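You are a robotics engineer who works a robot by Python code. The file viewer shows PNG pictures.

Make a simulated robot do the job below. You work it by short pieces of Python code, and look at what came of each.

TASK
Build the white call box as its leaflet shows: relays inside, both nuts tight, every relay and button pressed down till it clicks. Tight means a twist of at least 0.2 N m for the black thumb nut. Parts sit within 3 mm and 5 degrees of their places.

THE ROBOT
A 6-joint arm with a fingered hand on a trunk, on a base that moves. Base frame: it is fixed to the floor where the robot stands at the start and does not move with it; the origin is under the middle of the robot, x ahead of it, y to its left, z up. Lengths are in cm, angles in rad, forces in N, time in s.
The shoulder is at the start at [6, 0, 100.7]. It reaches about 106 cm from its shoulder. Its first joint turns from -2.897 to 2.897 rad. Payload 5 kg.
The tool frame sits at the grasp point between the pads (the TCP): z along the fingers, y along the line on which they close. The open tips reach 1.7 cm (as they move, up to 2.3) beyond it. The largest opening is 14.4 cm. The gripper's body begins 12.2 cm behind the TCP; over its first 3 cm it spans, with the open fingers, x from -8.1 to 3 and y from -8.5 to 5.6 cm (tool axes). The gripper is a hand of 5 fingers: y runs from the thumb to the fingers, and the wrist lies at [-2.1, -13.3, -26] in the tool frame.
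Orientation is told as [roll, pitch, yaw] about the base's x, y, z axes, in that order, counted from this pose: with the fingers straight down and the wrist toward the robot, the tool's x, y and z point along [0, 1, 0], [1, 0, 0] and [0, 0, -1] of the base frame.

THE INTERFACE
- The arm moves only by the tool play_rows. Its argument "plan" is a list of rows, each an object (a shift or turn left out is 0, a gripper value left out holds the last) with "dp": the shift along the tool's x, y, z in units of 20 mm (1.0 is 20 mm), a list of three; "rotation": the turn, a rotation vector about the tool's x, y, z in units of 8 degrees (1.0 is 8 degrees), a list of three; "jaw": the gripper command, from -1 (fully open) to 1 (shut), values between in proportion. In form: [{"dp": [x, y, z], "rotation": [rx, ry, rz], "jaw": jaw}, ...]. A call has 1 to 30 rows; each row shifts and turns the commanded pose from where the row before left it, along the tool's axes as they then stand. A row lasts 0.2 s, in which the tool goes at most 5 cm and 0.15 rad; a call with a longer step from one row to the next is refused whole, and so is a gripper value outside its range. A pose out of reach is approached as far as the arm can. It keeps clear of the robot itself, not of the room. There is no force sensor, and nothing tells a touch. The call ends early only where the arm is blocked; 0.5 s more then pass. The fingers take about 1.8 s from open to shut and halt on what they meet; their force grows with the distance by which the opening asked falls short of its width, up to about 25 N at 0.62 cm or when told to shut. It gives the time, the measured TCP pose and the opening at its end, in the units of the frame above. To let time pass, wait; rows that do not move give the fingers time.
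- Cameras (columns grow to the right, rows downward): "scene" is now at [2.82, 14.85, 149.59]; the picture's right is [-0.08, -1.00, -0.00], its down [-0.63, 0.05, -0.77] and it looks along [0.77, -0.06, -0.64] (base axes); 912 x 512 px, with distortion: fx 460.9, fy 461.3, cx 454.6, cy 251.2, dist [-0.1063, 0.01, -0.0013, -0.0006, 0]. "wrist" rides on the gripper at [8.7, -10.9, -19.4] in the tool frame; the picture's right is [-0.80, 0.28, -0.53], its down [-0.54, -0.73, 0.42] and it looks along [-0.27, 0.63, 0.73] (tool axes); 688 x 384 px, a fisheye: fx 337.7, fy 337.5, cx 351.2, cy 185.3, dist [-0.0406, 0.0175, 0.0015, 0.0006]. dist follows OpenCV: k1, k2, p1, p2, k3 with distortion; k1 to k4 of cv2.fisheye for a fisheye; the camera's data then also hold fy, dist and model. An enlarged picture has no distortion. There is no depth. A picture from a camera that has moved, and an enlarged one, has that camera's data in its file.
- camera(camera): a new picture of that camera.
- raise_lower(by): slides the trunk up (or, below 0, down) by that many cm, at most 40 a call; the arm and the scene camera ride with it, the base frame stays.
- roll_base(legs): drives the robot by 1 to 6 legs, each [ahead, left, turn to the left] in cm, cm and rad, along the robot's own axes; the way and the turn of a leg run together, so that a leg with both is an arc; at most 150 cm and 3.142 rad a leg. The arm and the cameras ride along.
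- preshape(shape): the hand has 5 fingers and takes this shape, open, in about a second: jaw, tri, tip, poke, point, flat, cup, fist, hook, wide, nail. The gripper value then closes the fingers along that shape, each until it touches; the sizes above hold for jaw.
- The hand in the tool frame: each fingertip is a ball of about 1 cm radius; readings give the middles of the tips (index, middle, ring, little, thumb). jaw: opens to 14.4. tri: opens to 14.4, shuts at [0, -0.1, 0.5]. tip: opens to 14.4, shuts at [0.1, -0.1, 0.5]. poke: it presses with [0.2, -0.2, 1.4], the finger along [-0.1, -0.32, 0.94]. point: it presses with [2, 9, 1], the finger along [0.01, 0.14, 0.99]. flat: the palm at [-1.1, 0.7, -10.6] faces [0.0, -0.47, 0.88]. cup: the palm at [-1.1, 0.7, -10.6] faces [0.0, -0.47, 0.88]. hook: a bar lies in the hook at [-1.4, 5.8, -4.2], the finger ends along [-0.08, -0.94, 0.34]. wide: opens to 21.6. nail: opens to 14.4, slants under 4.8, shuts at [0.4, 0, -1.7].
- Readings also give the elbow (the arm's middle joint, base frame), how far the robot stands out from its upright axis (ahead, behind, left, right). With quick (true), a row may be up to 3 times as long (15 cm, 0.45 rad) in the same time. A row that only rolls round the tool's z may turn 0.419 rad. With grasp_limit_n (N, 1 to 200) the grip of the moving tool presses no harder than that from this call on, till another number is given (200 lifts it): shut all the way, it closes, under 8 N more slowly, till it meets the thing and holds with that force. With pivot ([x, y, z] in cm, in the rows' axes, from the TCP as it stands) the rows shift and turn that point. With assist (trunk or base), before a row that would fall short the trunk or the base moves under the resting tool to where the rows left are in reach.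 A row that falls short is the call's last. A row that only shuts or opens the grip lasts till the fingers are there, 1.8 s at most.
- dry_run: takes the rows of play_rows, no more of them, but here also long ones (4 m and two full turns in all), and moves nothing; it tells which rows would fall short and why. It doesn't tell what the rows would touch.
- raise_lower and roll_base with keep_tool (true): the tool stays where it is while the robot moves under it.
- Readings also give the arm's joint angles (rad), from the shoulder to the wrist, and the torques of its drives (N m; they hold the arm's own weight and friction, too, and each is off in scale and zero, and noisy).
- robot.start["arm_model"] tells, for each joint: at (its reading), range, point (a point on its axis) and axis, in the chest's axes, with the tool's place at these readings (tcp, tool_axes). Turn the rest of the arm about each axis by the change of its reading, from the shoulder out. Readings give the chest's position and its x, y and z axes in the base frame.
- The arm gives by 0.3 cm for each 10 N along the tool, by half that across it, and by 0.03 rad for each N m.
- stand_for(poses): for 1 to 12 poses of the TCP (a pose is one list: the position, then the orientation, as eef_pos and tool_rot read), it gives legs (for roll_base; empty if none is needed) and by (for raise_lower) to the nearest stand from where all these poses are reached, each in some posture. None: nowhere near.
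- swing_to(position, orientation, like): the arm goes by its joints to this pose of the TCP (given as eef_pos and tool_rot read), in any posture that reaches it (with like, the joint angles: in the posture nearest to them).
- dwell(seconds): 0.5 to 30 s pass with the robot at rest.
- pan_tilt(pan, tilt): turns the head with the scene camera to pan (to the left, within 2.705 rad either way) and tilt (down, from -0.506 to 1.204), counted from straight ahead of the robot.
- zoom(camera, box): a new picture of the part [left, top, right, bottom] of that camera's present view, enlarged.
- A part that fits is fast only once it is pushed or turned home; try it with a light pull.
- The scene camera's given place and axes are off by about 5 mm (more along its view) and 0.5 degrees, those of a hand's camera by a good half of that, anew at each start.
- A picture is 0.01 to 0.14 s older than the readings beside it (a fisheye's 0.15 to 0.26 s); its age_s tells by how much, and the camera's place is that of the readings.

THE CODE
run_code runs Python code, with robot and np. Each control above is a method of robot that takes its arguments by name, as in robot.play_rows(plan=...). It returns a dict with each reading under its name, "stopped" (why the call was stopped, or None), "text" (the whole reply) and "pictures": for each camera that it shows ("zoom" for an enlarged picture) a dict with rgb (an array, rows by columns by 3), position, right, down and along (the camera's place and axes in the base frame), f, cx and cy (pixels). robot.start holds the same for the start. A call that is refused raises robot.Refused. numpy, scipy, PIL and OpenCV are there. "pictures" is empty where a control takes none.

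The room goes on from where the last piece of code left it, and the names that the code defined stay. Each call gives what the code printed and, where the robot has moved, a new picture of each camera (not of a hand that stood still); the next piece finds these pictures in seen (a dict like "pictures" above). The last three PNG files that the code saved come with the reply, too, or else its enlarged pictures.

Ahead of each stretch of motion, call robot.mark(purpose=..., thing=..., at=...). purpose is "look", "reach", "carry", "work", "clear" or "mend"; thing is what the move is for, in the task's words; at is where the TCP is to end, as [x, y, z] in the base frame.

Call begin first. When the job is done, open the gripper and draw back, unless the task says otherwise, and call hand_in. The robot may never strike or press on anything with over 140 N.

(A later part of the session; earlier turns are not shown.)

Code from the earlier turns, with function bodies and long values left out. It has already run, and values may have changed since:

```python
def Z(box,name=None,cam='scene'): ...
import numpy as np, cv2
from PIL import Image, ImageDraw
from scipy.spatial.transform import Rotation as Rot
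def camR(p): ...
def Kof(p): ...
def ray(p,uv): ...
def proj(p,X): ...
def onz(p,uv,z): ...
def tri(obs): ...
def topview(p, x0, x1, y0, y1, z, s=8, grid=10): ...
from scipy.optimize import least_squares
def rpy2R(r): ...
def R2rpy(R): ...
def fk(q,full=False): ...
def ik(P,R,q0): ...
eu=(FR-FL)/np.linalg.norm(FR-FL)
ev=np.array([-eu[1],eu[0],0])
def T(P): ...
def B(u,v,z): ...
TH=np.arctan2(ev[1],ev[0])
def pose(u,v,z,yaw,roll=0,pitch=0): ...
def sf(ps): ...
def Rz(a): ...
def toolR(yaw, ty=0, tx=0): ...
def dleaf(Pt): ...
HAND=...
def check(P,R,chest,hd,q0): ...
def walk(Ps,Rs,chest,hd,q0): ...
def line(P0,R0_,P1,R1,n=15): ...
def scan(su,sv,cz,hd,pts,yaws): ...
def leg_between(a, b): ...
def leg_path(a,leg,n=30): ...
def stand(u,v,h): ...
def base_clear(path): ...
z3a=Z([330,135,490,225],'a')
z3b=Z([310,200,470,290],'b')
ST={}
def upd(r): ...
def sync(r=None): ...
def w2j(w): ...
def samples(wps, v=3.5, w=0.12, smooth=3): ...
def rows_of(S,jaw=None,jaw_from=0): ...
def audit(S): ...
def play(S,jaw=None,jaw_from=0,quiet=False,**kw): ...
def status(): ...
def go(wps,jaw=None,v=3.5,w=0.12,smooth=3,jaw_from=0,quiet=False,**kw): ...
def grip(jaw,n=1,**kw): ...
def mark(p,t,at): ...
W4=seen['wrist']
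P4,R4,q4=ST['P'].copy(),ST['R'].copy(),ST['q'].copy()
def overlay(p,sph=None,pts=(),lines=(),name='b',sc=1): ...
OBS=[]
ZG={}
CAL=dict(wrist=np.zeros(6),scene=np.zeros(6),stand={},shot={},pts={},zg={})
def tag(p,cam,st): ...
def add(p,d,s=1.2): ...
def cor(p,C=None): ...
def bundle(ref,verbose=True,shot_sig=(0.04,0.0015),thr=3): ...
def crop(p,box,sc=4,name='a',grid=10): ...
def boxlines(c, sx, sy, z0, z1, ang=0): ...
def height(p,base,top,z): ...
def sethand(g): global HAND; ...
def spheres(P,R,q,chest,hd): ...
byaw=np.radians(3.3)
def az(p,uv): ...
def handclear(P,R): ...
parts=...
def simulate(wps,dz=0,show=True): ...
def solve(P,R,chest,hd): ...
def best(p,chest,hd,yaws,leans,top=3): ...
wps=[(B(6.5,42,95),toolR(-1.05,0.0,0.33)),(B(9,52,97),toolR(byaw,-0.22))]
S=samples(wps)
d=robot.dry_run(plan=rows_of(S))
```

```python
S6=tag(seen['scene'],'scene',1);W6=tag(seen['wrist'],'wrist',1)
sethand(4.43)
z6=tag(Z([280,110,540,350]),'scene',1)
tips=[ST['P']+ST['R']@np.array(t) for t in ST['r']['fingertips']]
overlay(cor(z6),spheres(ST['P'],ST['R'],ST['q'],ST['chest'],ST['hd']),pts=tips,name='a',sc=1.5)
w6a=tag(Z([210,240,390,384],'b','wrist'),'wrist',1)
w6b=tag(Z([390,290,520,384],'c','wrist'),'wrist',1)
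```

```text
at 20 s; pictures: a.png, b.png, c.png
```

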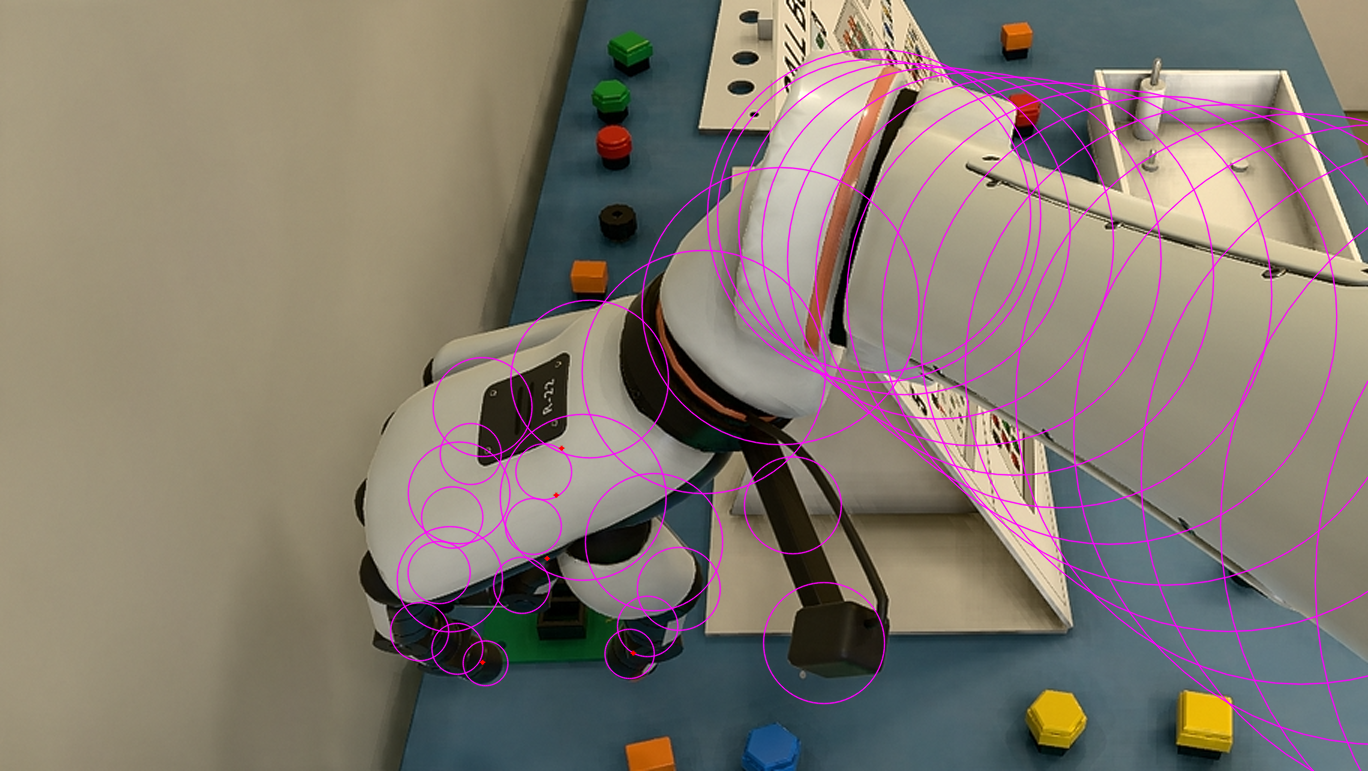

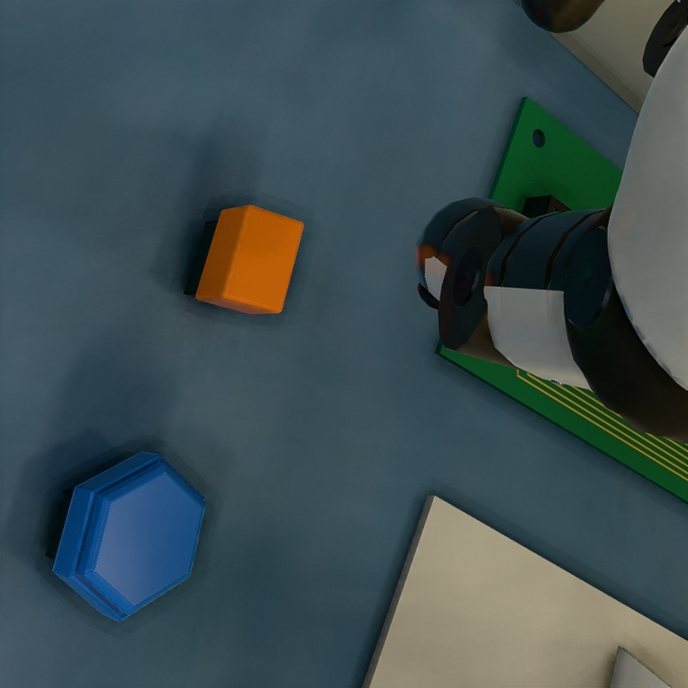

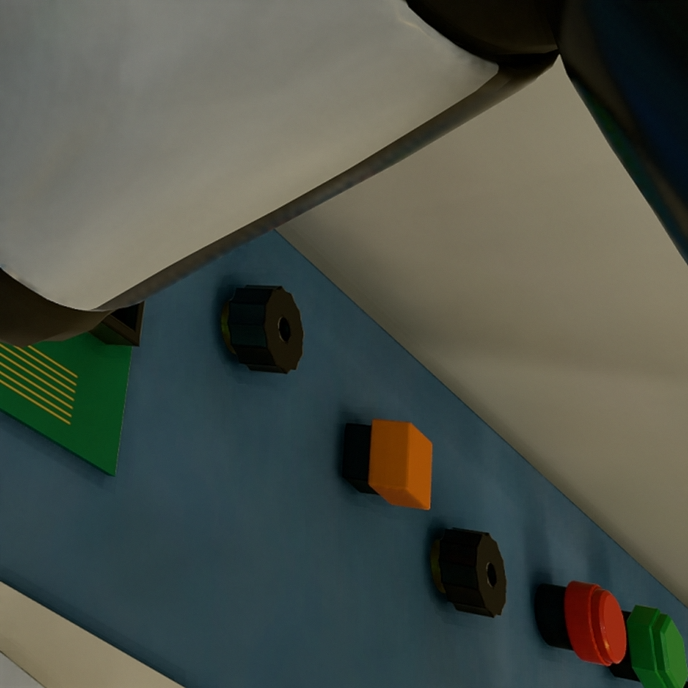

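```python
def sethand(g):
    global HAND
    h=g/2
    HAND=[((8.9,-11.3,-19.9),1.7),((4.5,-10.5,-20.5),1.3),((-2.1,-7.6,-18.4),3.6),((-2.1,-10.3,-22),4.2),
      ((0.2,-2.5,-14),3.0),((-5,-2.5,-14),3.0),((1.3,3.8,-9.7),2.0),((-2.5,3.8,-9.7),2.0),((-6.2,2.8,-10.5),2.0),
      ((0.5,-5,-11),2.4),((0,-5.0-h*.3,-6),1.7),((0,-2.3-h*.8,-2.5),1.3),((0,-1-h,0.3),1.1),
      ((0.1,1+h,0.6),1.0),((0.4,2.2+h*.8,-1.7),1.1),((0.9,4.6+h*.4,-4.6),1.2),
      ((-1.5,4.2,-5.2),1.3),((-3.9,3.8,-5.6),1.3),((-6.3,3,-6.8),1.3),((-1.5,1,-3.8),1.2),((-3.8,0.5,-4.8),1.2),((-5.8,0,-6),1.2)]
sethand(4.4)
add(w6a,dict(holeL=(539,138),bdBL=(526,96),bdFL=(441,346),lbL=(435,495),bh=(147,537)),1.8)
add(w6b,dict(bdFR=(117,474),nutA=(284,329),nutB=(491,573),rr=(612,626)),1.8)
add(z3b,dict(nutA=(371,320),nutB=(468,62),bdFR=(533,459),holeR=(323,487)))
add(z3a,dict(nutB=(355,432),rr=(348,292)))
add(z6,dict(nutB=(617/1.5,210/1.5),rr=(614/1.5,138/1.5),studR=(1157/1.5,60/1.5),boxBRt=(1094/1.5,69/1.5),boxFRt=(1288/1.5,71/1.5),padR=(1240/1.5,164/1.5),lbL=(706/1.5,632/1.5),yh=(1057/1.5,711/1.5),ys=(1205/1.5,711/1.5)))
ZG.update(nutA='nut',nutB='nut',rr='btn')
C,D=bundle(1)
for n in 'can canA canB canC holeL holeR nutA nutB rr lbL pegL pegR'.split(): print(n,T(C['pts'][n]),D['pts'][n])
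```

```text
rms 0.5604814823509368
wrist [-0.01 -0.07  0.25] [-3.4   3.12  5.71] +- [0.18 0.08 0.23] [2.69 1.99 3.02]
scene [-0.19 -0.39 -0.54] [ 0.98 -2.64 -4.3 ] +- [0.19 0.26 0.29] [2.1  3.1  2.99]
stands {0: array([ 0.05,  0.22, -2.3 ])}
zg {'board': (np.float64(78.57), np.float64(0.32)), 'btn': (np.float64(80.73), np.float64(0.31)), 'can': (np.float64(81.01), np.float64(0.31)), 'nut': (np.float64(79.92), np.float64(0.33)), 'pad': (np.float64(79.17), np.float64(0.33)), 'peg': (np.float64(80.3), np.float64(0.32)), 'rim': (np.float64(83.13), np.float64(0.32)), 'sock': (np.float64(79.72), np.float64(0.31)), 'stud': (np.float64(85.01), np.float64(0.31))}
  outlier boxFLt wrist [143. 511.] [-1.93 -3.1 ]
can [23.36 54.16 81.01] [0.23 0.16 0.31]
canA [22.44 55.58 81.01] [0.23 0.15 0.31]
canB [22.58 52.66 81.01] [0.22 0.15 0.31]
canC [24.37 52.73 81.01] [0.22 0.16 0.31]
holeL [16.26 56.98 78.57] [0.21 0.13 0.32]
holeR [30.26 57.75 78.57] [0.26 0.18 0.32]
nutA [37.15 56.77 79.92] [0.28 0.23 0.33]
nutB [51.73 54.74 79.92] [0.32 0.29 0.33]
rr [59.95 55.82 80.73] [0.35 0.3  0.31]
lbL [17.15 46.41 78.59] [0.19 0.14 0.34]
pegL [44.98 17.13 80.3 ] [0.24 0.24 0.32]
pegR [59.03 17.15 80.29] [0.28 0.3  0.32]
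at 20 s; pictures: none, as the robot has not moved
```

```python
def tipmid(): 
    t=np.array(ST['r']['fingertips']);return (t[0]+t[4])/2
TM=np.array([0.02,0,0.45])
byaw=np.radians(3.15);Rg=toolR(byaw,-0.64)
Pg=B(23.4,54.15,80.15)-Rg@TM
wps=[(B(15,53.6,85.5),toolR(byaw,-0.55)),(Pg+B(-1.3,0,2.4)-B(0,0,0),Rg,2.5)]
S=samples(wps);print(audit(S));print(audit(samples(wps+[(Pg,Rg)])))
mark('reach','circuit board',Pg)
r=play(S)
z7=tag(Z([300,200,480,330],'a'),'scene',1);w7=tag(Z([270,170,430,330],'b','wrist'),'wrist',1)
```

```text
{'e': np.float64(0.0), 'm': np.float64(0.25), 'q5': np.float64(0.47), 'dq': np.float64(0.15), 'leaf': (np.float64(2.3), 'hand3'), 'wall': (np.float64(2.2), 'hand15'), 'q': array([-0.44, -0.05,  0.  ,  2.25,  1.15,  0.47, -2.6 ]), 'n': 8}
{'e': np.float64(0.0), 'm': np.float64(0.24), 'q5': np.float64(0.46), 'dq': np.float64(0.15), 'leaf': (np.float64(1.6), 'hand3'), 'wall': (np.float64(2.2), 'hand15'), 'q': array([-0.43,  0.03,  0.  ,  2.24,  1.29,  0.46, -2.76]), 'n': 9}
t 22.1 T [22.   54.13 83.14] err [ 0.05 -0.14  0.22] rot [ 0.  2. -1.] gap 4.43 q [-0.44 -0.05  0.    2.24  1.12  0.47 -2.56] tq [-0.13, -16.4, -0.24, -13.75, 1.28, 0.46, 0.03]
at 22 s; pictures: scene, wrist, a.png, b.png
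```

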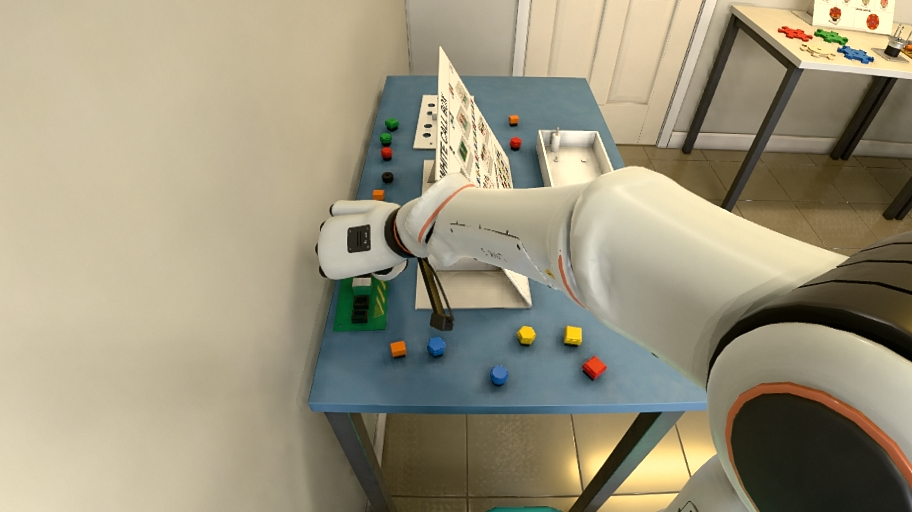

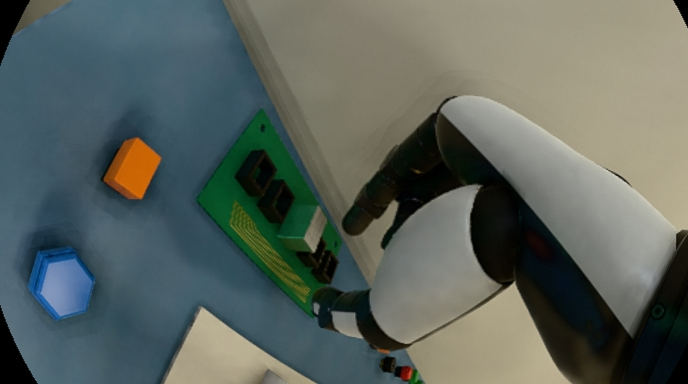

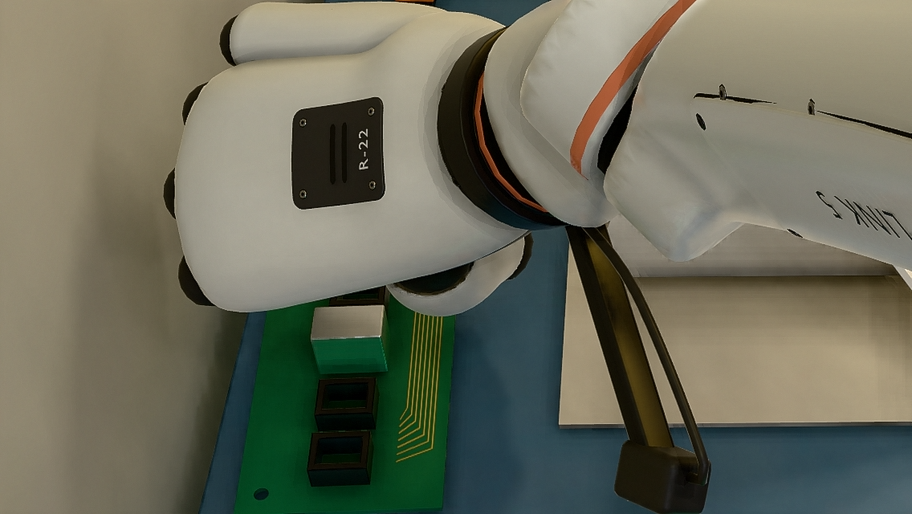

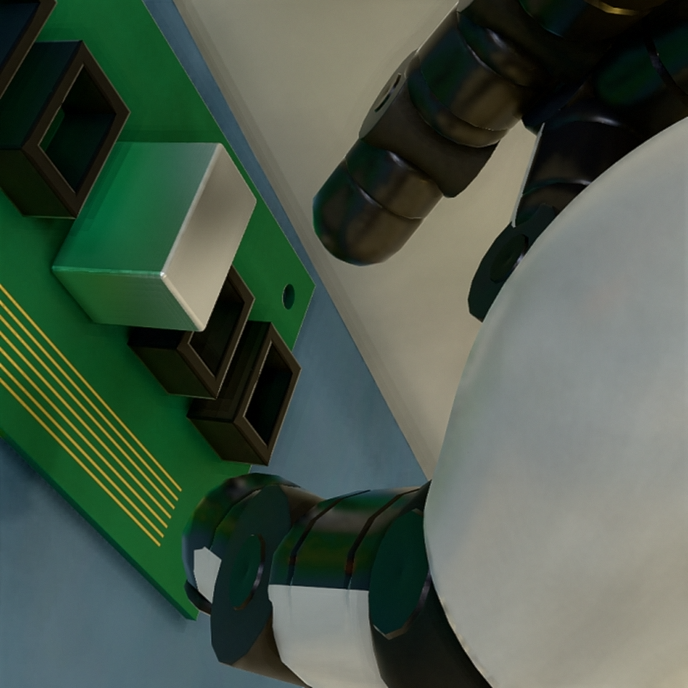

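```python
W7=tag(seen['wrist'],'wrist',1)
w7b=tag(Z([180,95,300,235],'a','wrist'),'wrist',1)
add(w7,dict(canA=(221,141),canB=(163,274),canC=(201,333),canD=(257,201),canBb=(51,269),holeR=(289,297),bdBR=(314,287),s2A=(82,40),s2B=(23,150),s2C=(76,218),s2D=(130,112)),2.0)
add(z7,dict(canA=(311,340),canB=(383,338),holeL=(261,493.5),s1A=(307,468),s1B=(367,466),lbL=(559,425)),1.2)
ZG['canD']='can'
C,D=bundle(1)
for n in 'can canA canB canC canD holeL holeR'.split(): print(n,T(C['pts'][n]),D['pts'][n])
tips=[ST['P']+ST['R']@np.array(t) for t in ST['r']['fingertips']]
overlay(cor(w7),[(tips[0],1.0,''),(tips[4],1.1,'')],pts=[ST['P']],name='b')
```

```text
rms 3.0547527226220903
wrist [-2.6   0.18  3.34] [ 1.98 -1.   -4.82] +- [0.32 0.09 0.32] [2.77 1.94 3.3 ]
scene [-0.62  2.6   1.87] [  2.2  -15.48 -10.83] +- [0.2  0.41 0.35] [2.31 3.54 3.27]
stands {0: array([ 0.6 , -0.39, -2.38])}
zg {'board': (np.float64(74.66), np.float64(0.43)), 'btn': (np.float64(76.92), np.float64(0.42)), 'can': (np.float64(77.09), np.float64(0.42)), 'nut': (np.float64(76.03), np.float64(0.43)), 'pad': (np.float64(75.3), np.float64(0.43)), 'peg': (np.float64(76.46), np.float64(0.43)), 'rim': (np.float64(79.29), np.float64(0.42)), 'sock': (np.float64(75.81), np.float64(0.42)), 'stud': (np.float64(81.18), np.float64(0.42))}
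  outlier lbL scene [619. 404.] [ 4.01 -2.82]
  outlier lbL scene [559. 425.] [-35.41  46.99]
can [22.64 55.79 77.1 ] [0.25 0.21 0.42]
canA [21.69 57.22 77.09] [0.25 0.21 0.42]
canB [21.86 54.27 77.1 ] [0.25 0.21 0.42]
canC [23.66 54.37 77.09] [0.26 0.21 0.42]
canD [23.48 57.35 77.09] [0.26 0.22 0.42]
holeL [15.47 58.54 74.66] [0.24 0.21 0.43]
holeR [29.51 59.5  74.66] [0.29 0.23 0.43]
at 22 s; pictures: a.png, b.png
```

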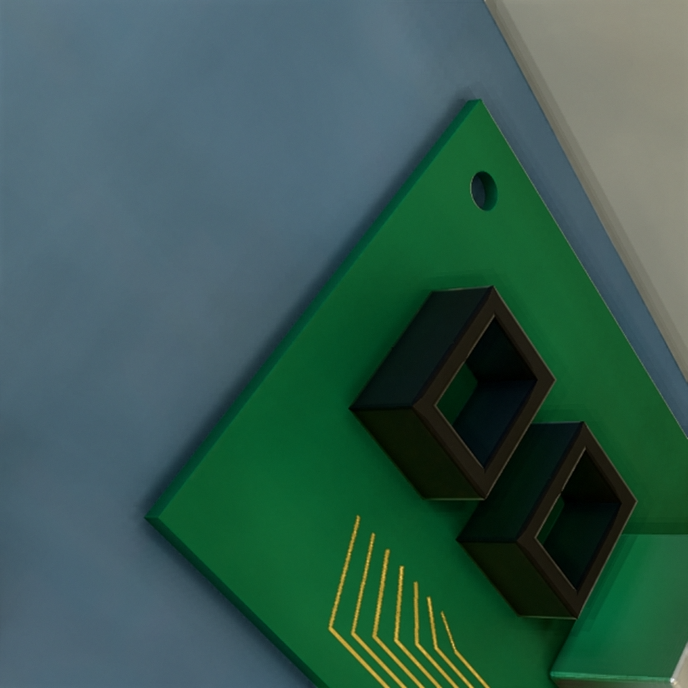

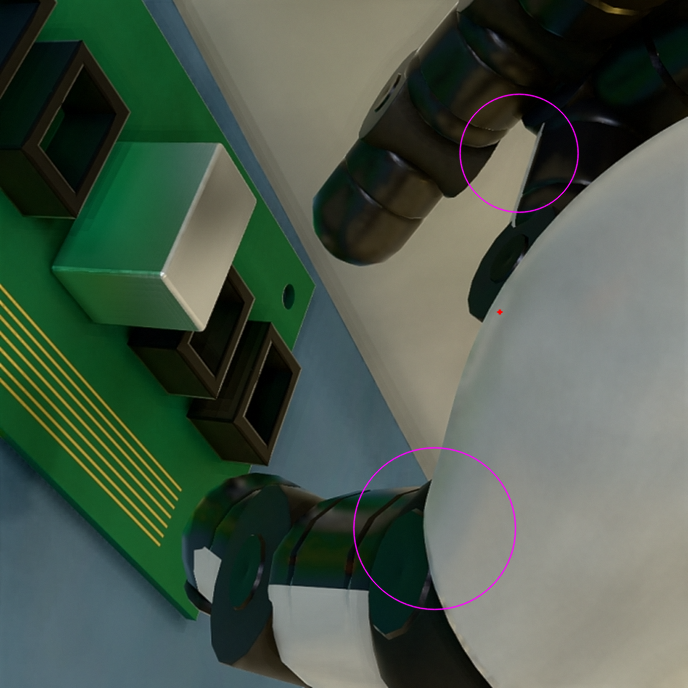

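```python
new=[o for o in OBS if o[1] is w7 or o[1] is z7]
OBS[:]=[o for o in OBS if not(o[1] is w7 or o[1] is z7)]
CAL.update(wrist=np.zeros(6),scene=np.zeros(6),stand={},shot={})
C,D=bundle(1,verbose=False)
print(C['wrist'],C['zg'])
a_,b_=cor(w7),cor(z7)
for n,u1,u2 in [('canA',(221,141),(311,340)),('canB',(163,274),(383,338))]:
    X,e=tri([(a_,u1),(b_,u2)]);print(n,T(X),e,'was',T(C['pts'][n]))
X,e=tri([(cor(w7b),(484,191)),(b_,(261,493.5))]);print('holeL',T(X),e,'was',T(C['pts']['holeL']))
print('lbL',T(onz(b_,(559,425),78.59)),T(onz(cor(W7),(199,306),78.59)),'was',T(C['pts']['lbL']))
print('bh',T(onz(cor(W7),(67,287),80.73)),'was',T(C['pts']['bh']))
for n,uv,z in [('holeR',(289,297),78.57),('canA',(221,141),81),('canB',(163,274),81),('canC',(201,333),81),('canD',(257,201),81)]: print(n,T(onz(a_,uv,z)))
S7=tag(seen['scene'],'scene',1)
Image.fromarray(np.hstack([cv2.resize(p['rgb'][110:400,290:560],None,fx=2,fy=2,interpolation=cv2.INTER_CUBIC) for p in (S6,S7)])).save('a.png')
```

```text
[-0.01 -0.07  0.25 -0.    0.    0.01] {'board': np.float64(78.56879397125417), 'btn': np.float64(80.73313377736737), 'can': np.float64(81.01076869556024), 'nut': np.float64(79.92438570345792), 'pad': np.float64(79.17174410428561), 'peg': np.float64(80.29508011516434), 'rim': np.float64(83.12568895114788), 'sock': np.float64(79.72089334600706), 'stud': np.float64(85.01127221670637)}
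canA [19.65 56.9  80.8 ] [0.03, 0.03] was [22.44 55.58 81.01]
canB [19.68 53.85 80.93] [0.04, 0.04] was [22.58 52.66 81.01]
holeL [13.49 58.29 78.39] [0.05, 0.05] was [16.26 56.98 78.57]
lbL [17.01 46.36 78.59] [16.6  46.24 78.59] was [17.15 46.41 78.59]
bh [ 8.81 42.58 80.73] was [ 8.97 42.56 80.73]
holeR [27.2  58.92 78.57]
canA [19.37 56.67 81.  ]
canB [19.54 53.79 81.  ]
canC [21.22 53.79 81.  ]
canD [21.13 56.76 81.  ]
at 22 s; pictures: a.png
```

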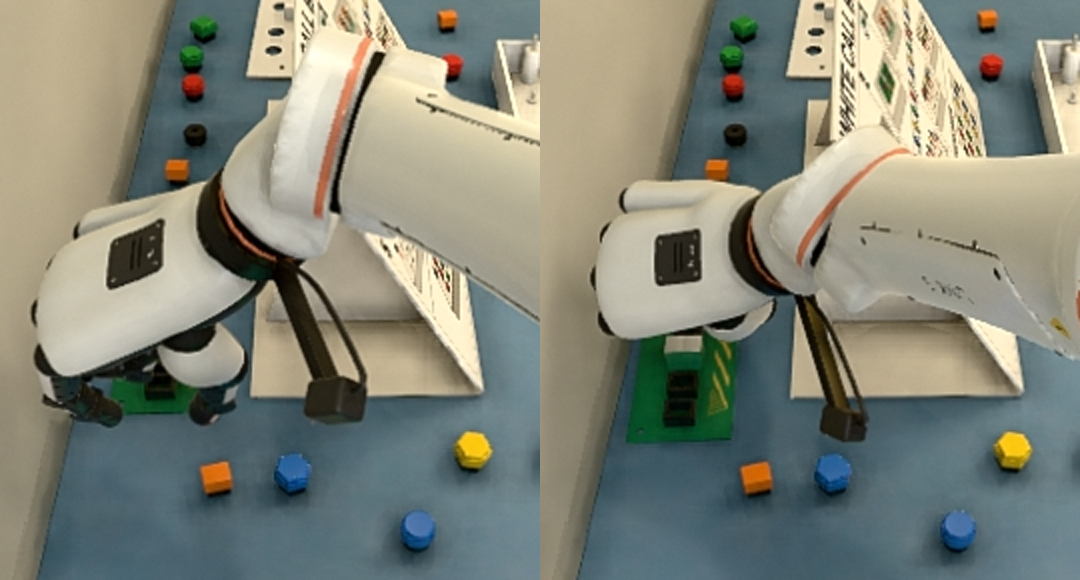

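```python
# the board moved: keep its new observations under new names
for n,p,uv,s in new:
    OBS.append((n if n=='lbL' else n+'_2',p,uv,s))
add(w7b,dict(holeL_2=(484,191),s1A_2=(493,286),s1B_2=(413,405)),2.0)
add(W7,dict(lbL=(199,306),bh=(67,287)),0.8)
for n in 'canA_2 canB_2'.split(): ZG[n]='can'
ZG.update(holeL_2='board',s1A_2='sock',s1B_2='sock')
C,D=bundle(1)
print({n:T(C['pts'][n]) for n in ('canA_2','canB_2','holeL_2')})
cc=(C['pts']['canA_2']+C['pts']['canB_2'])/2+0.9*(eu*np.cos(byaw)+ev*np.sin(byaw));print('can centre',T(cc))
sync()
Rg=toolR(np.radians(5.5),-0.62)
Pg=cc+[0,0,-0.95]-0.22*ev-Rg@TM
wps=[(Pg+[0,0,2.3],Rg,1.5),(Pg,Rg,1.0)]
S=samples(wps);print(audit(S))
mark('reach','circuit board',Pg)
r=play(S,jaw=w2j(4.2))
w8=tag(Z([270,170,430,330],'b','wrist'),'wrist',1)
```

```text
rms 0.5863021228269151
wrist [-0.14 -0.07  0.56] [-3.93  2.16  5.63] +- [0.12 0.07 0.15] [2.3  1.95 2.67]
scene [-0.26 -0.22 -0.48] [ 0.62 -3.4  -3.76] +- [0.18 0.2  0.22] [2.08 2.79 2.65]
stands {0: array([-0.13,  0.06, -2.14])}
zg {'board': (np.float64(78.08), np.float64(0.21)), 'btn': (np.float64(80.24), np.float64(0.21)), 'can': (np.float64(80.56), np.float64(0.21)), 'nut': (np.float64(79.41), np.float64(0.23)), 'pad': (np.float64(78.66), np.float64(0.24)), 'peg': (np.float64(79.79), np.float64(0.23)), 'rim': (np.float64(82.63), np.float64(0.23)), 'sock': (np.float64(79.24), np.float64(0.21)), 'stud': (np.float64(84.53), np.float64(0.22))}
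  outlier lbL wrist [199. 306.] [2.74 0.42]
{'canA_2': array([19.76, 57.05, 80.56]), 'canB_2': array([19.9 , 54.07, 80.57]), 'holeL_2': array([13.63, 58.49, 78.07])}
can centre [20.73 55.61 80.56]
{'e': np.float64(0.0), 'm': np.float64(0.26), 'q5': np.float64(0.47), 'dq': np.float64(0.05), 'leaf': (np.float64(2.3), 'hand3'), 'wall': (np.float64(1.1), 'hand15'), 'q': array([-0.46,  0.  ,  0.  ,  2.28,  1.28,  0.47, -2.75]), 'n': 6}
t 23.5 T [20.47 55.33 79.9 ] err [-0.04  0.   -0.09] rot [-2. -5. -2.] gap 4.18 q [-0.47 -0.    0.    2.28  1.29  0.47 -2.76] tq [0.0, -14.88, -0.15, -11.39, 1.0, 0.93, 0.13]
at 23 s; pictures: scene, wrist, b.png
```

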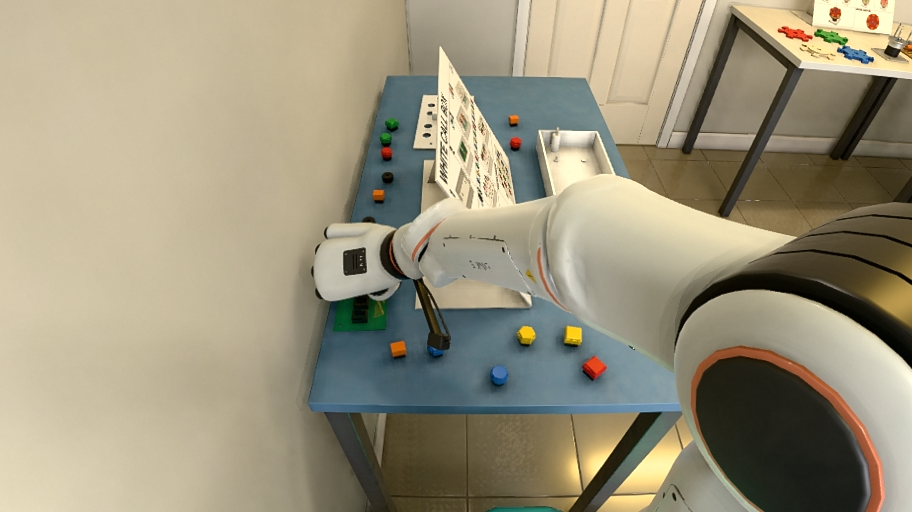

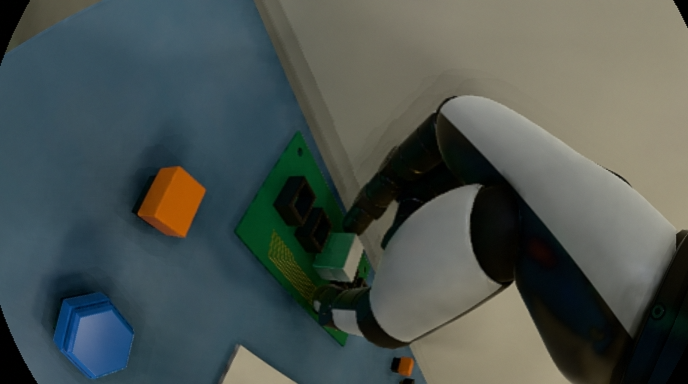

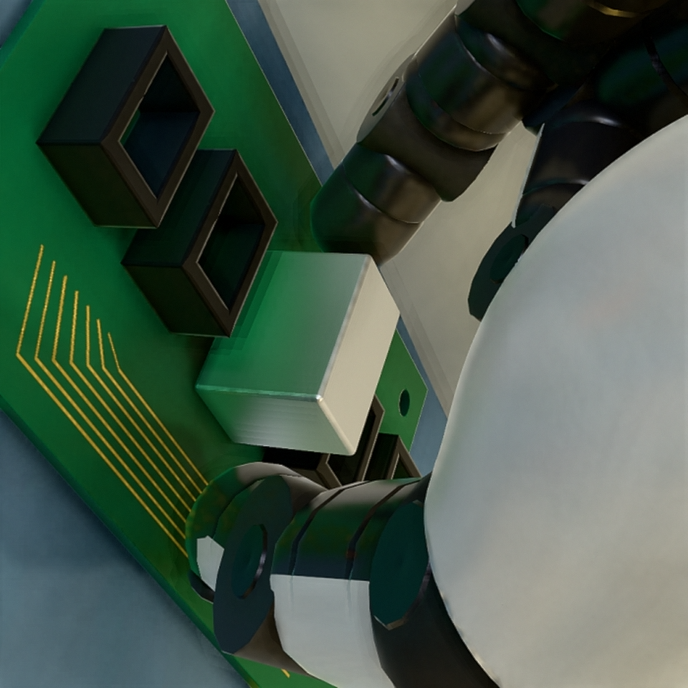

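```python
tips=[ST['P']+ST['R']@np.array(t) for t in ST['r']['fingertips']]
print([T(t) for t in (tips[0],tips[4])])
overlay(cor(w8),[(tips[0],1.0,''),(tips[4],1.1,'')],pts=[ST['P']],lines=boxlines(T(cc)[:2],1.8,3.0,78.08,80.56,byaw),name='b',sc=1.3)
```

```text
[array([20.54, 58.54, 79.5 ]), array([21.08, 52.18, 79.58])]
at 23 s; pictures: b.png
```

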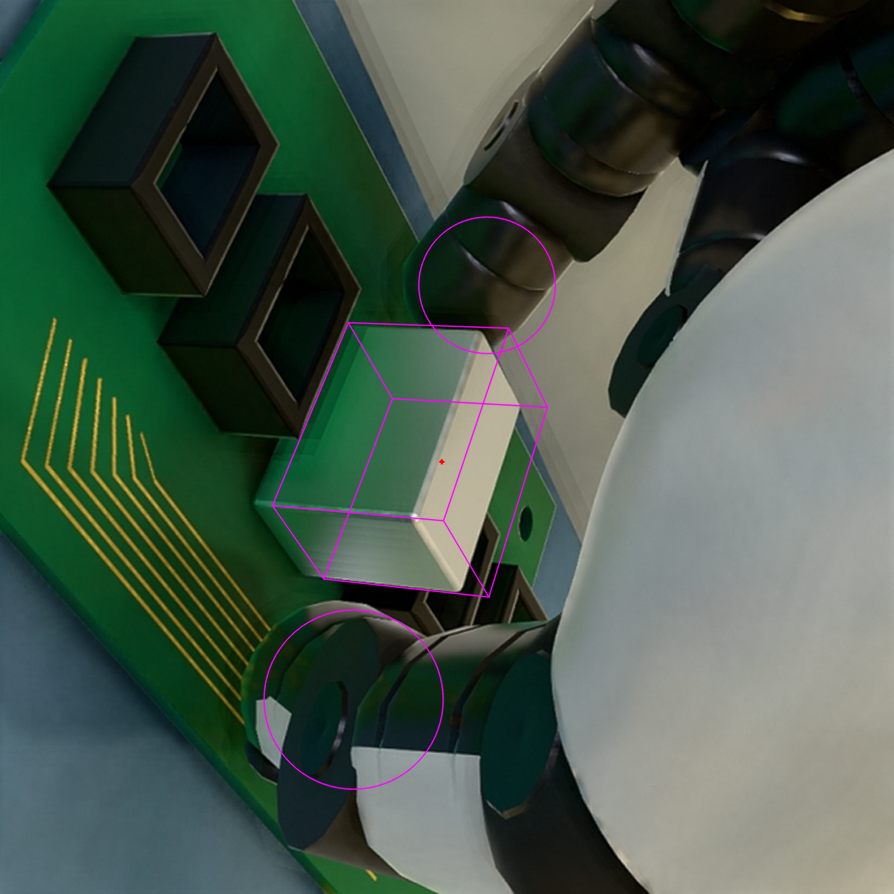

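```python
print('cam in tool',ST['R'].T@(w8['position']-ST['P']),R4.T@(W4['position']-P4))
add(w8,dict(canA_2=(369,253),canB_2=(320,400),s1A_2=(164,26),s1B_2=(96,145),canC_2=(354,456),canD_2=(400,313),canBb_2=(195,388),holeR_2=(404,403)),2.0)
mark('reach','circuit board',ST['P'])
grip(1.0,grasp_limit_n=18)
w9=tag(Z([230,125,410,345],'a','wrist'),'wrist',1)
mark('carry','circuit board',B(52,14,80.5))
r=go([(ST['cP']+[0,0,2.5]-0.8*ev,None,0.9)])
w10=tag(Z([230,125,410,345],'b','wrist'),'wrist',1)
```

```text
cam in tool [  8.74 -10.85 -19.33] [  8.85 -10.96 -19.26]
grip gap 2.67 tips [0.01, 2.58, 0.6] [-0.11, -2.52, 0.44] None
t 25.8 T [20.51 54.6  82.32] err [ 0.04 -0.02 -0.17] rot [-4. -6.  1.] gap 2.36 q [-0.45 -0.05  0.    2.27  1.14  0.51 -2.62] tq [-0.07, -16.42, -0.23, -13.92, 1.32, 0.78, 0.07]
at 26 s; pictures: scene, wrist, a.png, b.png
```

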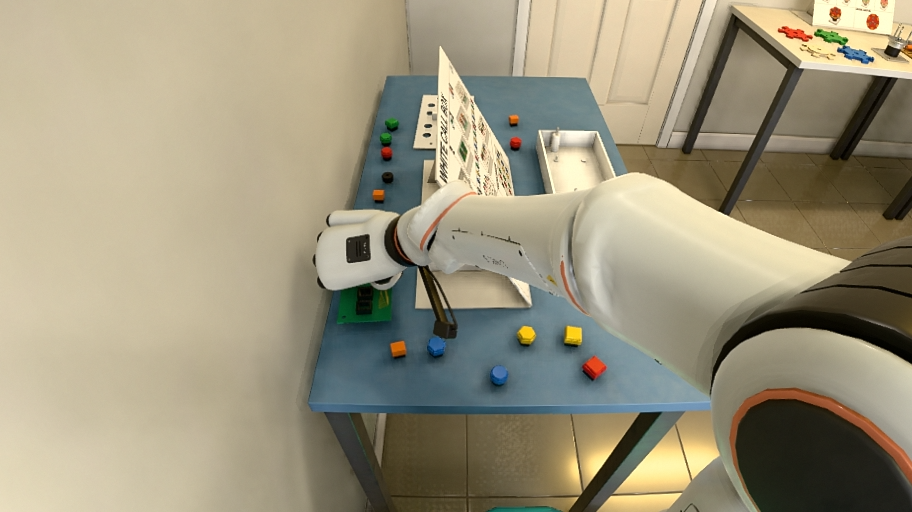

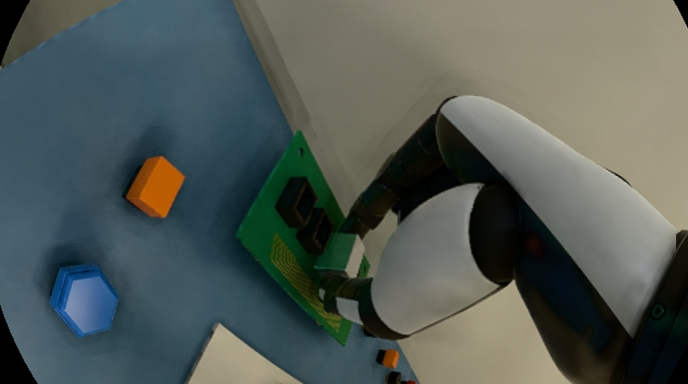

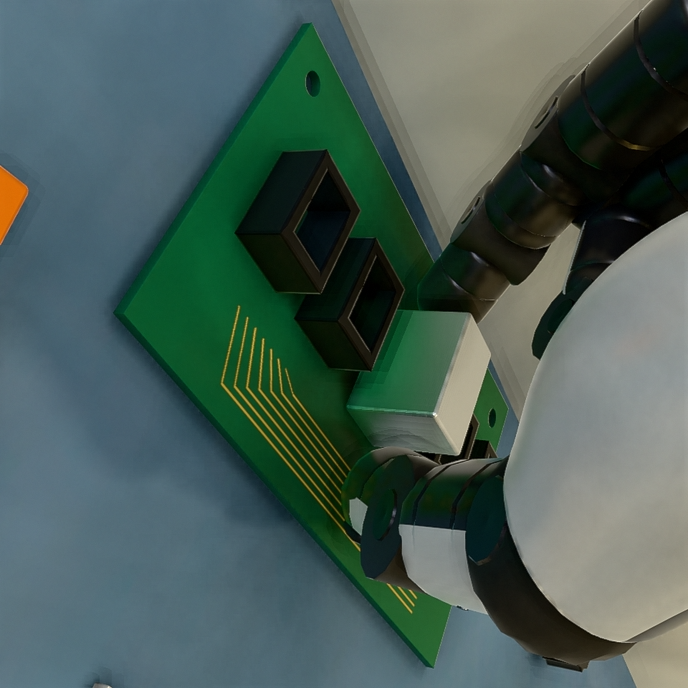

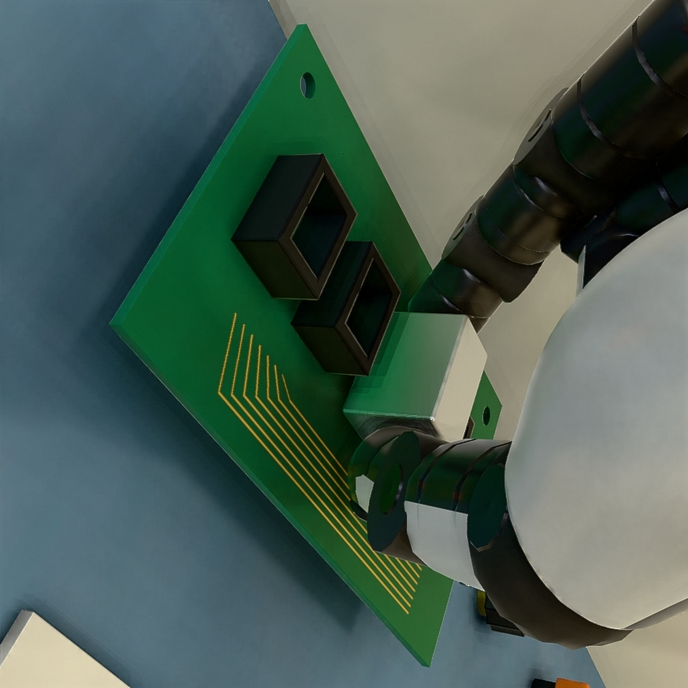

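```python
print(ST['r']['fingertips'])
pts=CAL['pts'];o=(pts['bdBL']+pts['bdBR']+pts['bdFL']+pts['bdFR'])/4
ex=pts['holeR']-pts['holeL'];ex[2]=0;ex/=np.linalg.norm(ex);Rb=np.c_[ex,np.cross([0,0,1],ex),[0,0,1]]
for n in 'bdBL bdBR bdFL bdFR holeL holeR canA canB canC canBb s1A s1B s1C s1D s2A s2B s2C s2D i1A i1B i1C i1D'.split(): print(n,Rb.T@(pts[n]-o))
def pnp(obs,P0,R0_,prior=None,verbose=True):
    # obs: list of (corrected pic, model point, uv)
    def res(x):
        R=Rot.from_rotvec(x[3:]).as_matrix()@R0_
        r=[proj(p,P0+x[:3]+R@np.array(m,float))-uv for p,m,uv in obs]
        r=np.concatenate(r)
        if prior is not None: r=np.r_[r,x/np.array(prior)]
        return r
    s=least_squares(res,np.zeros(6),loss='soft_l1',f_scale=2.0);sd=np.sqrt(np.diag(np.linalg.inv(s.jac.T@s.jac)))
    if verbose: print('pnp rms %.2f'%np.sqrt(np.mean(s.fun**2)),'sd',sd[:3],np.degrees(sd[3:]))
    return P0+s.x[:3],Rot.from_rotvec(s.x[3:]).as_matrix()@R0_
RT=Rz(TH-np.pi/2)   # table axes: columns u, v, z
def ang(R): return np.degrees(Rot.from_matrix(RT.T@R).as_rotvec())
```

```text
[[0.12, 2.17, 0.58], [-1.22, -0.43, -8.34], [-3.47, -0.7, -9.39], [-5.18, -0.71, -9.96], [-0.04, -2.32, 0.37]]
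bdBL [-8.05  4.18 -0.  ]
bdBR [8.04 4.22 0.  ]
bdFL [-8.02 -4.19 -0.  ]
bdFR [ 8.03 -4.21  0.  ]
holeL [-7.02  3.23  0.  ]
holeR [7.06 3.23 0.  ]
canA [-0.92  1.47  2.48]
canB [-0.95 -1.47  2.48]
canC [ 0.86 -1.5   2.49]
canBb [-0.82 -1.42  0.01]
s1A [-6.76  1.21  1.16]
s1B [-6.78 -1.18  1.16]
s1C [-4.87 -1.17  1.16]
s1D [-4.88  1.21  1.16]
s2A [-3.94  1.21  1.17]
s2B [-3.94 -1.19  1.16]
s2C [-2.06 -1.19  1.16]
s2D [-2.05  1.2   1.16]
i1A [-6.53  0.83  1.29]
i1B [-6.46 -0.86  1.13]
i1C [-5.16 -0.86  1.15]
i1D [-5.24  0.83  1.29]
at 26 s; pictures: none, as the robot has not moved
```

```python
BM=dict(bdBL=(-8.03,4.2,0),bdBR=(8.03,4.2,0),bdFL=(-8.03,-4.2,0),bdFR=(8.03,-4.2,0),holeL=(-7.03,3.22,0),holeR=(7.03,3.22,0),
 canA=(-.88,1.48,2.47),canB=(-.88,-1.48,2.47),canC=(.88,-1.48,2.47),canD=(.88,1.48,2.47),canBb=(-.88,-1.48,0),
 s1A=(-6.77,1.2,1.16),s1B=(-6.77,-1.2,1.16),s1C=(-4.88,-1.2,1.16),s1D=(-4.88,1.2,1.16),s2A=(-3.94,1.2,1.16),s2B=(-3.94,-1.2,1.16),s2C=(-2.05,-1.2,1.16),s2D=(-2.05,1.2,1.16))
d=dict(bdBL=(304,24),bdFL=(117,324),holeL=(307,85),holeR=(487,414),canA=(467,314),canB=(433,417),canD=(487,355),canBb=(343,411),s1A=(323,153),s1B=(282,238),s1C=(318,299),s1D=(357,214),bdFR=(431,666),bdBR=(502,404),s2A=(372,241),s2D=(400,294),s2C=(367,375))
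c=cor(w10)
Pb,Rb=pnp([(c,BM[n],uv) for n,uv in d.items()],B(20.7,54.6,80.6),RT)
print(T(Pb),ang(Rb),'in tool',ST['R'].T@(Pb-ST['P']))
for n,uv in d.items(): print(n,proj(c,Pb+Rb@BM[n])-uv,end='; ')
hold=(ST['R'].T@(Pb-ST['P']),ST['R'].T@Rb)
def tool_for(Po,Ro,hold):
    R=Ro@hold[1].T;return Po-R@hold[0],R
pts=CAL['pts'];print();print(T(pts['pegL']),T(pts['pegR']),T(pts['padL']),T(pts['padR']))
bx=pts['pegR']-pts['pegL'];bx[2]=0;bx/=np.linalg.norm(bx);Rbox=np.c_[bx,np.cross([0,0,1],bx),[0,0,1]]
Pbox=(pts['pegL']+pts['pegR'])/2-3.22*Rbox[:,1];Pbox[2]=CAL['zg']['pad']+0.16
Pt,Rt=tool_for(Pbox+[0,0,6.5],Rbox,hold)
wps=[(B(19.5,54.3,90),ST['cR']),(B(20,54,109.5),ST['cR']),(B(31,38,110.5),Rt),(B(48,18,99),Rt),(Pt,Rt,2.5)]
S=samples(wps,v=3.5);print(audit(S));print(robot.dry_run(plan=rows_of(S)[:30])['text'])
cor4=np.array([[x,y,-.2] for x in(-8,-4,0,4,8) for y in (-4.2,0,4.2)])
print('board-leaflet',min(dleaf(T(p+(cor4@hold[1].T+hold[0])@r.T)).min() for p,r in S))
```

```text
pnp rms 1.28 sd [0.03 0.02 0.02] [0.11 0.17 0.08]
[20.66 54.73 80.3 ] [-0.28  0.85  4.37] in tool [1.06 0.11 1.73]
bdBL [ 0.56 -0.16]; bdFL [ 2.9  -0.02]; holeL [-0.29  0.17]; holeR [-0.64  0.66]; canA [ 0.69 -0.69]; canB [0.42 1.62]; canD [ 1.34 -0.68]; canBb [-2.83 -0.86]; s1A [-0.61  0.14]; s1B [-4.35  1.26]; s1C [-0.74 -0.04]; s1D [-0.5  -0.57]; bdFR [-0.35 -0.3 ]; bdBR [0.23 1.06]; s2A [ 0.03 -0.11]; s2D [ 0.78 -2.3 ]; s2C [1.11 0.59]; 
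[45.17 17.15 79.79] [59.26 17.18 79.79] [45.25 10.71 78.66] [59.32 10.73 78.66]
{'e': np.float64(0.0), 'm': np.float64(0.15), 'q5': np.float64(0.52), 'dq': np.float64(0.16), 'leaf': (np.float64(2.9), 'hand3'), 'wall': (np.float64(1.9), 'hand15'), 'q': array([ 0.36,  0.75,  0.  ,  1.03,  0.49,  1.45, -2.86]), 'n': 29}
every row is in reach
fingertips at the last pose, as now bent (base frame): [[70.0, -40.8, 86.6], [65.9, -37.9, 94.5], [66.0, -39.2, 96.6], [66.4, -40.1, 98.2], [65.8, -42.5, 86.8]]
board-leaflet 3.296728617779929
at 26 s; pictures: scene, wrist
```

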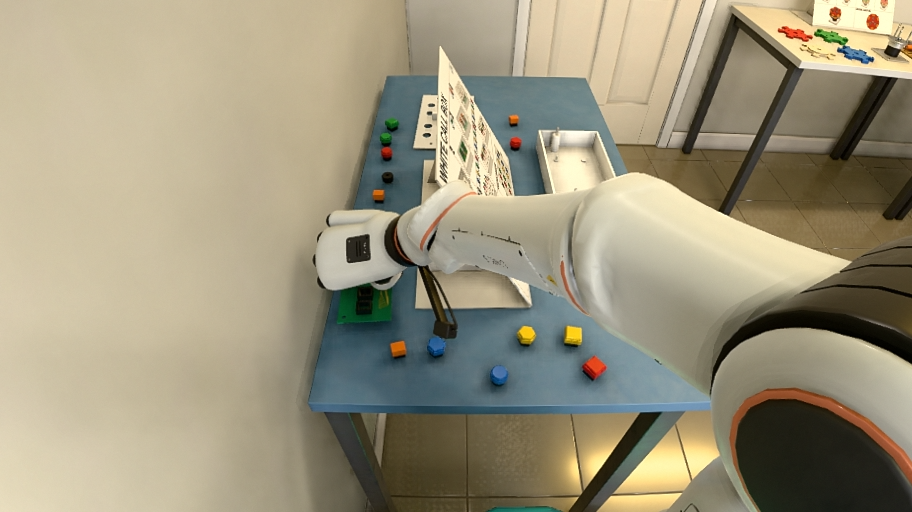

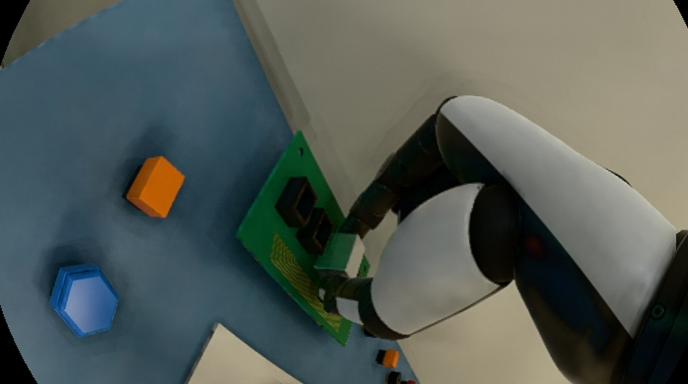

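```python
mark('carry','circuit board',Pt-[0,0,6.5])
r=play(S)
robot.dwell(seconds=0.5) if False else None
w11=tag(Z([170,110,410,384],'a','wrist'),'wrist',1)
z11=tag(Z([500,110,660,230],'b'),'scene',1)
```

```text
t 32.8 T [52.   13.83 87.21] err [ 0.01  0.04 -0.13] rot [ 5. -3.  2.] gap 2.34 q [ 0.36  0.74  0.    1.04  0.5   1.45 -2.86] tq [-0.08, -32.03, -0.32, -14.4, 2.76, 1.34, 0.07]
at 33 s; pictures: scene, wrist, a.png, b.png
```

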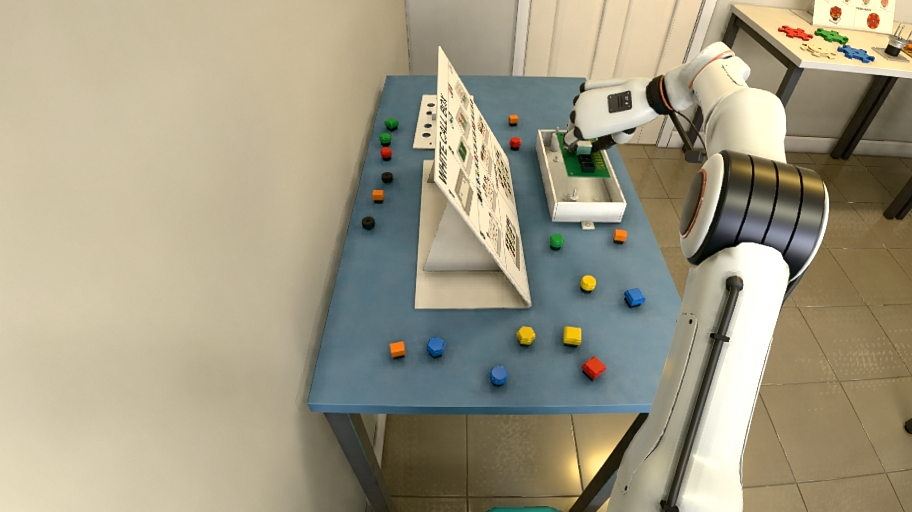

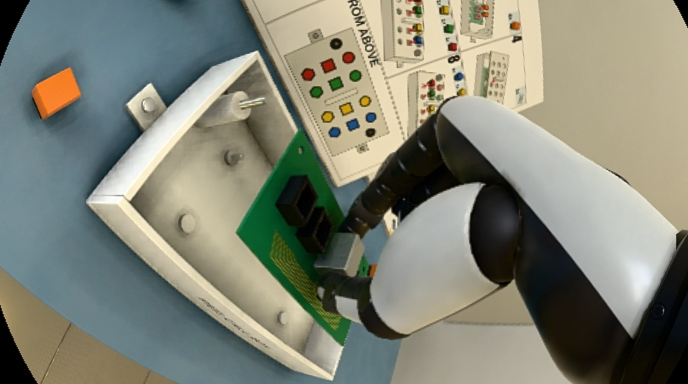

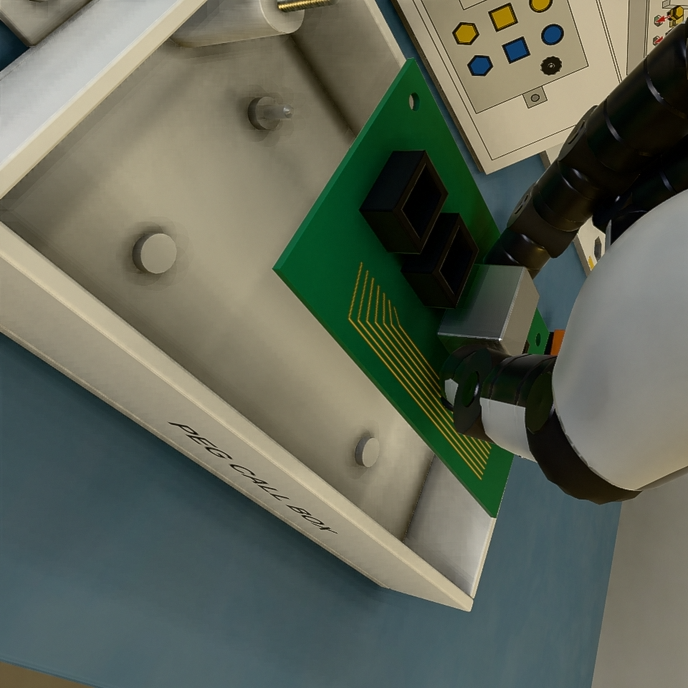

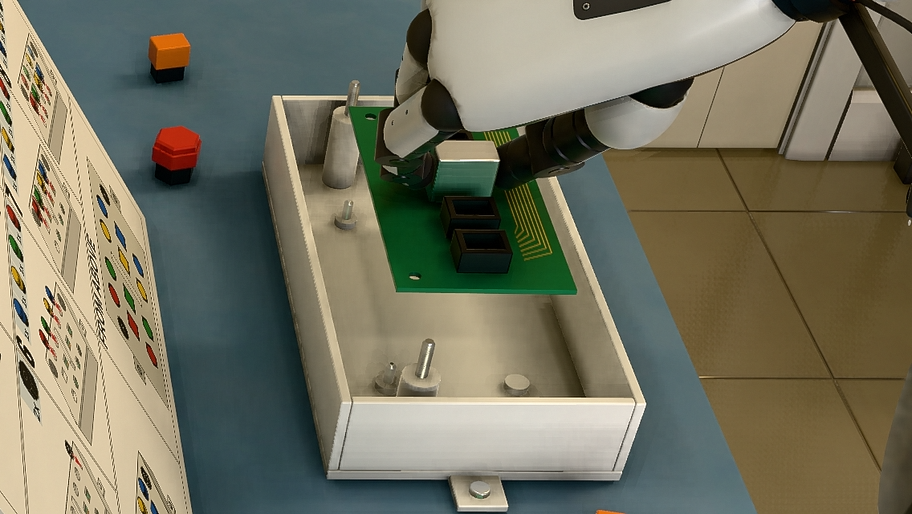

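```python
W11=tag(seen['wrist'],'wrist',1);S11=tag(seen['scene'],'scene',1)
w11b=tag(Z([205,75,325,195],'a','wrist'),'wrist',1)
w11c=tag(Z([80,40,280,240],'b','wrist'),'wrist',1)
z11b=tag(Z([540,125,640,210],'c'),'scene',1)
```

```text
at 33 s; pictures: a.png, b.png, c.png
```

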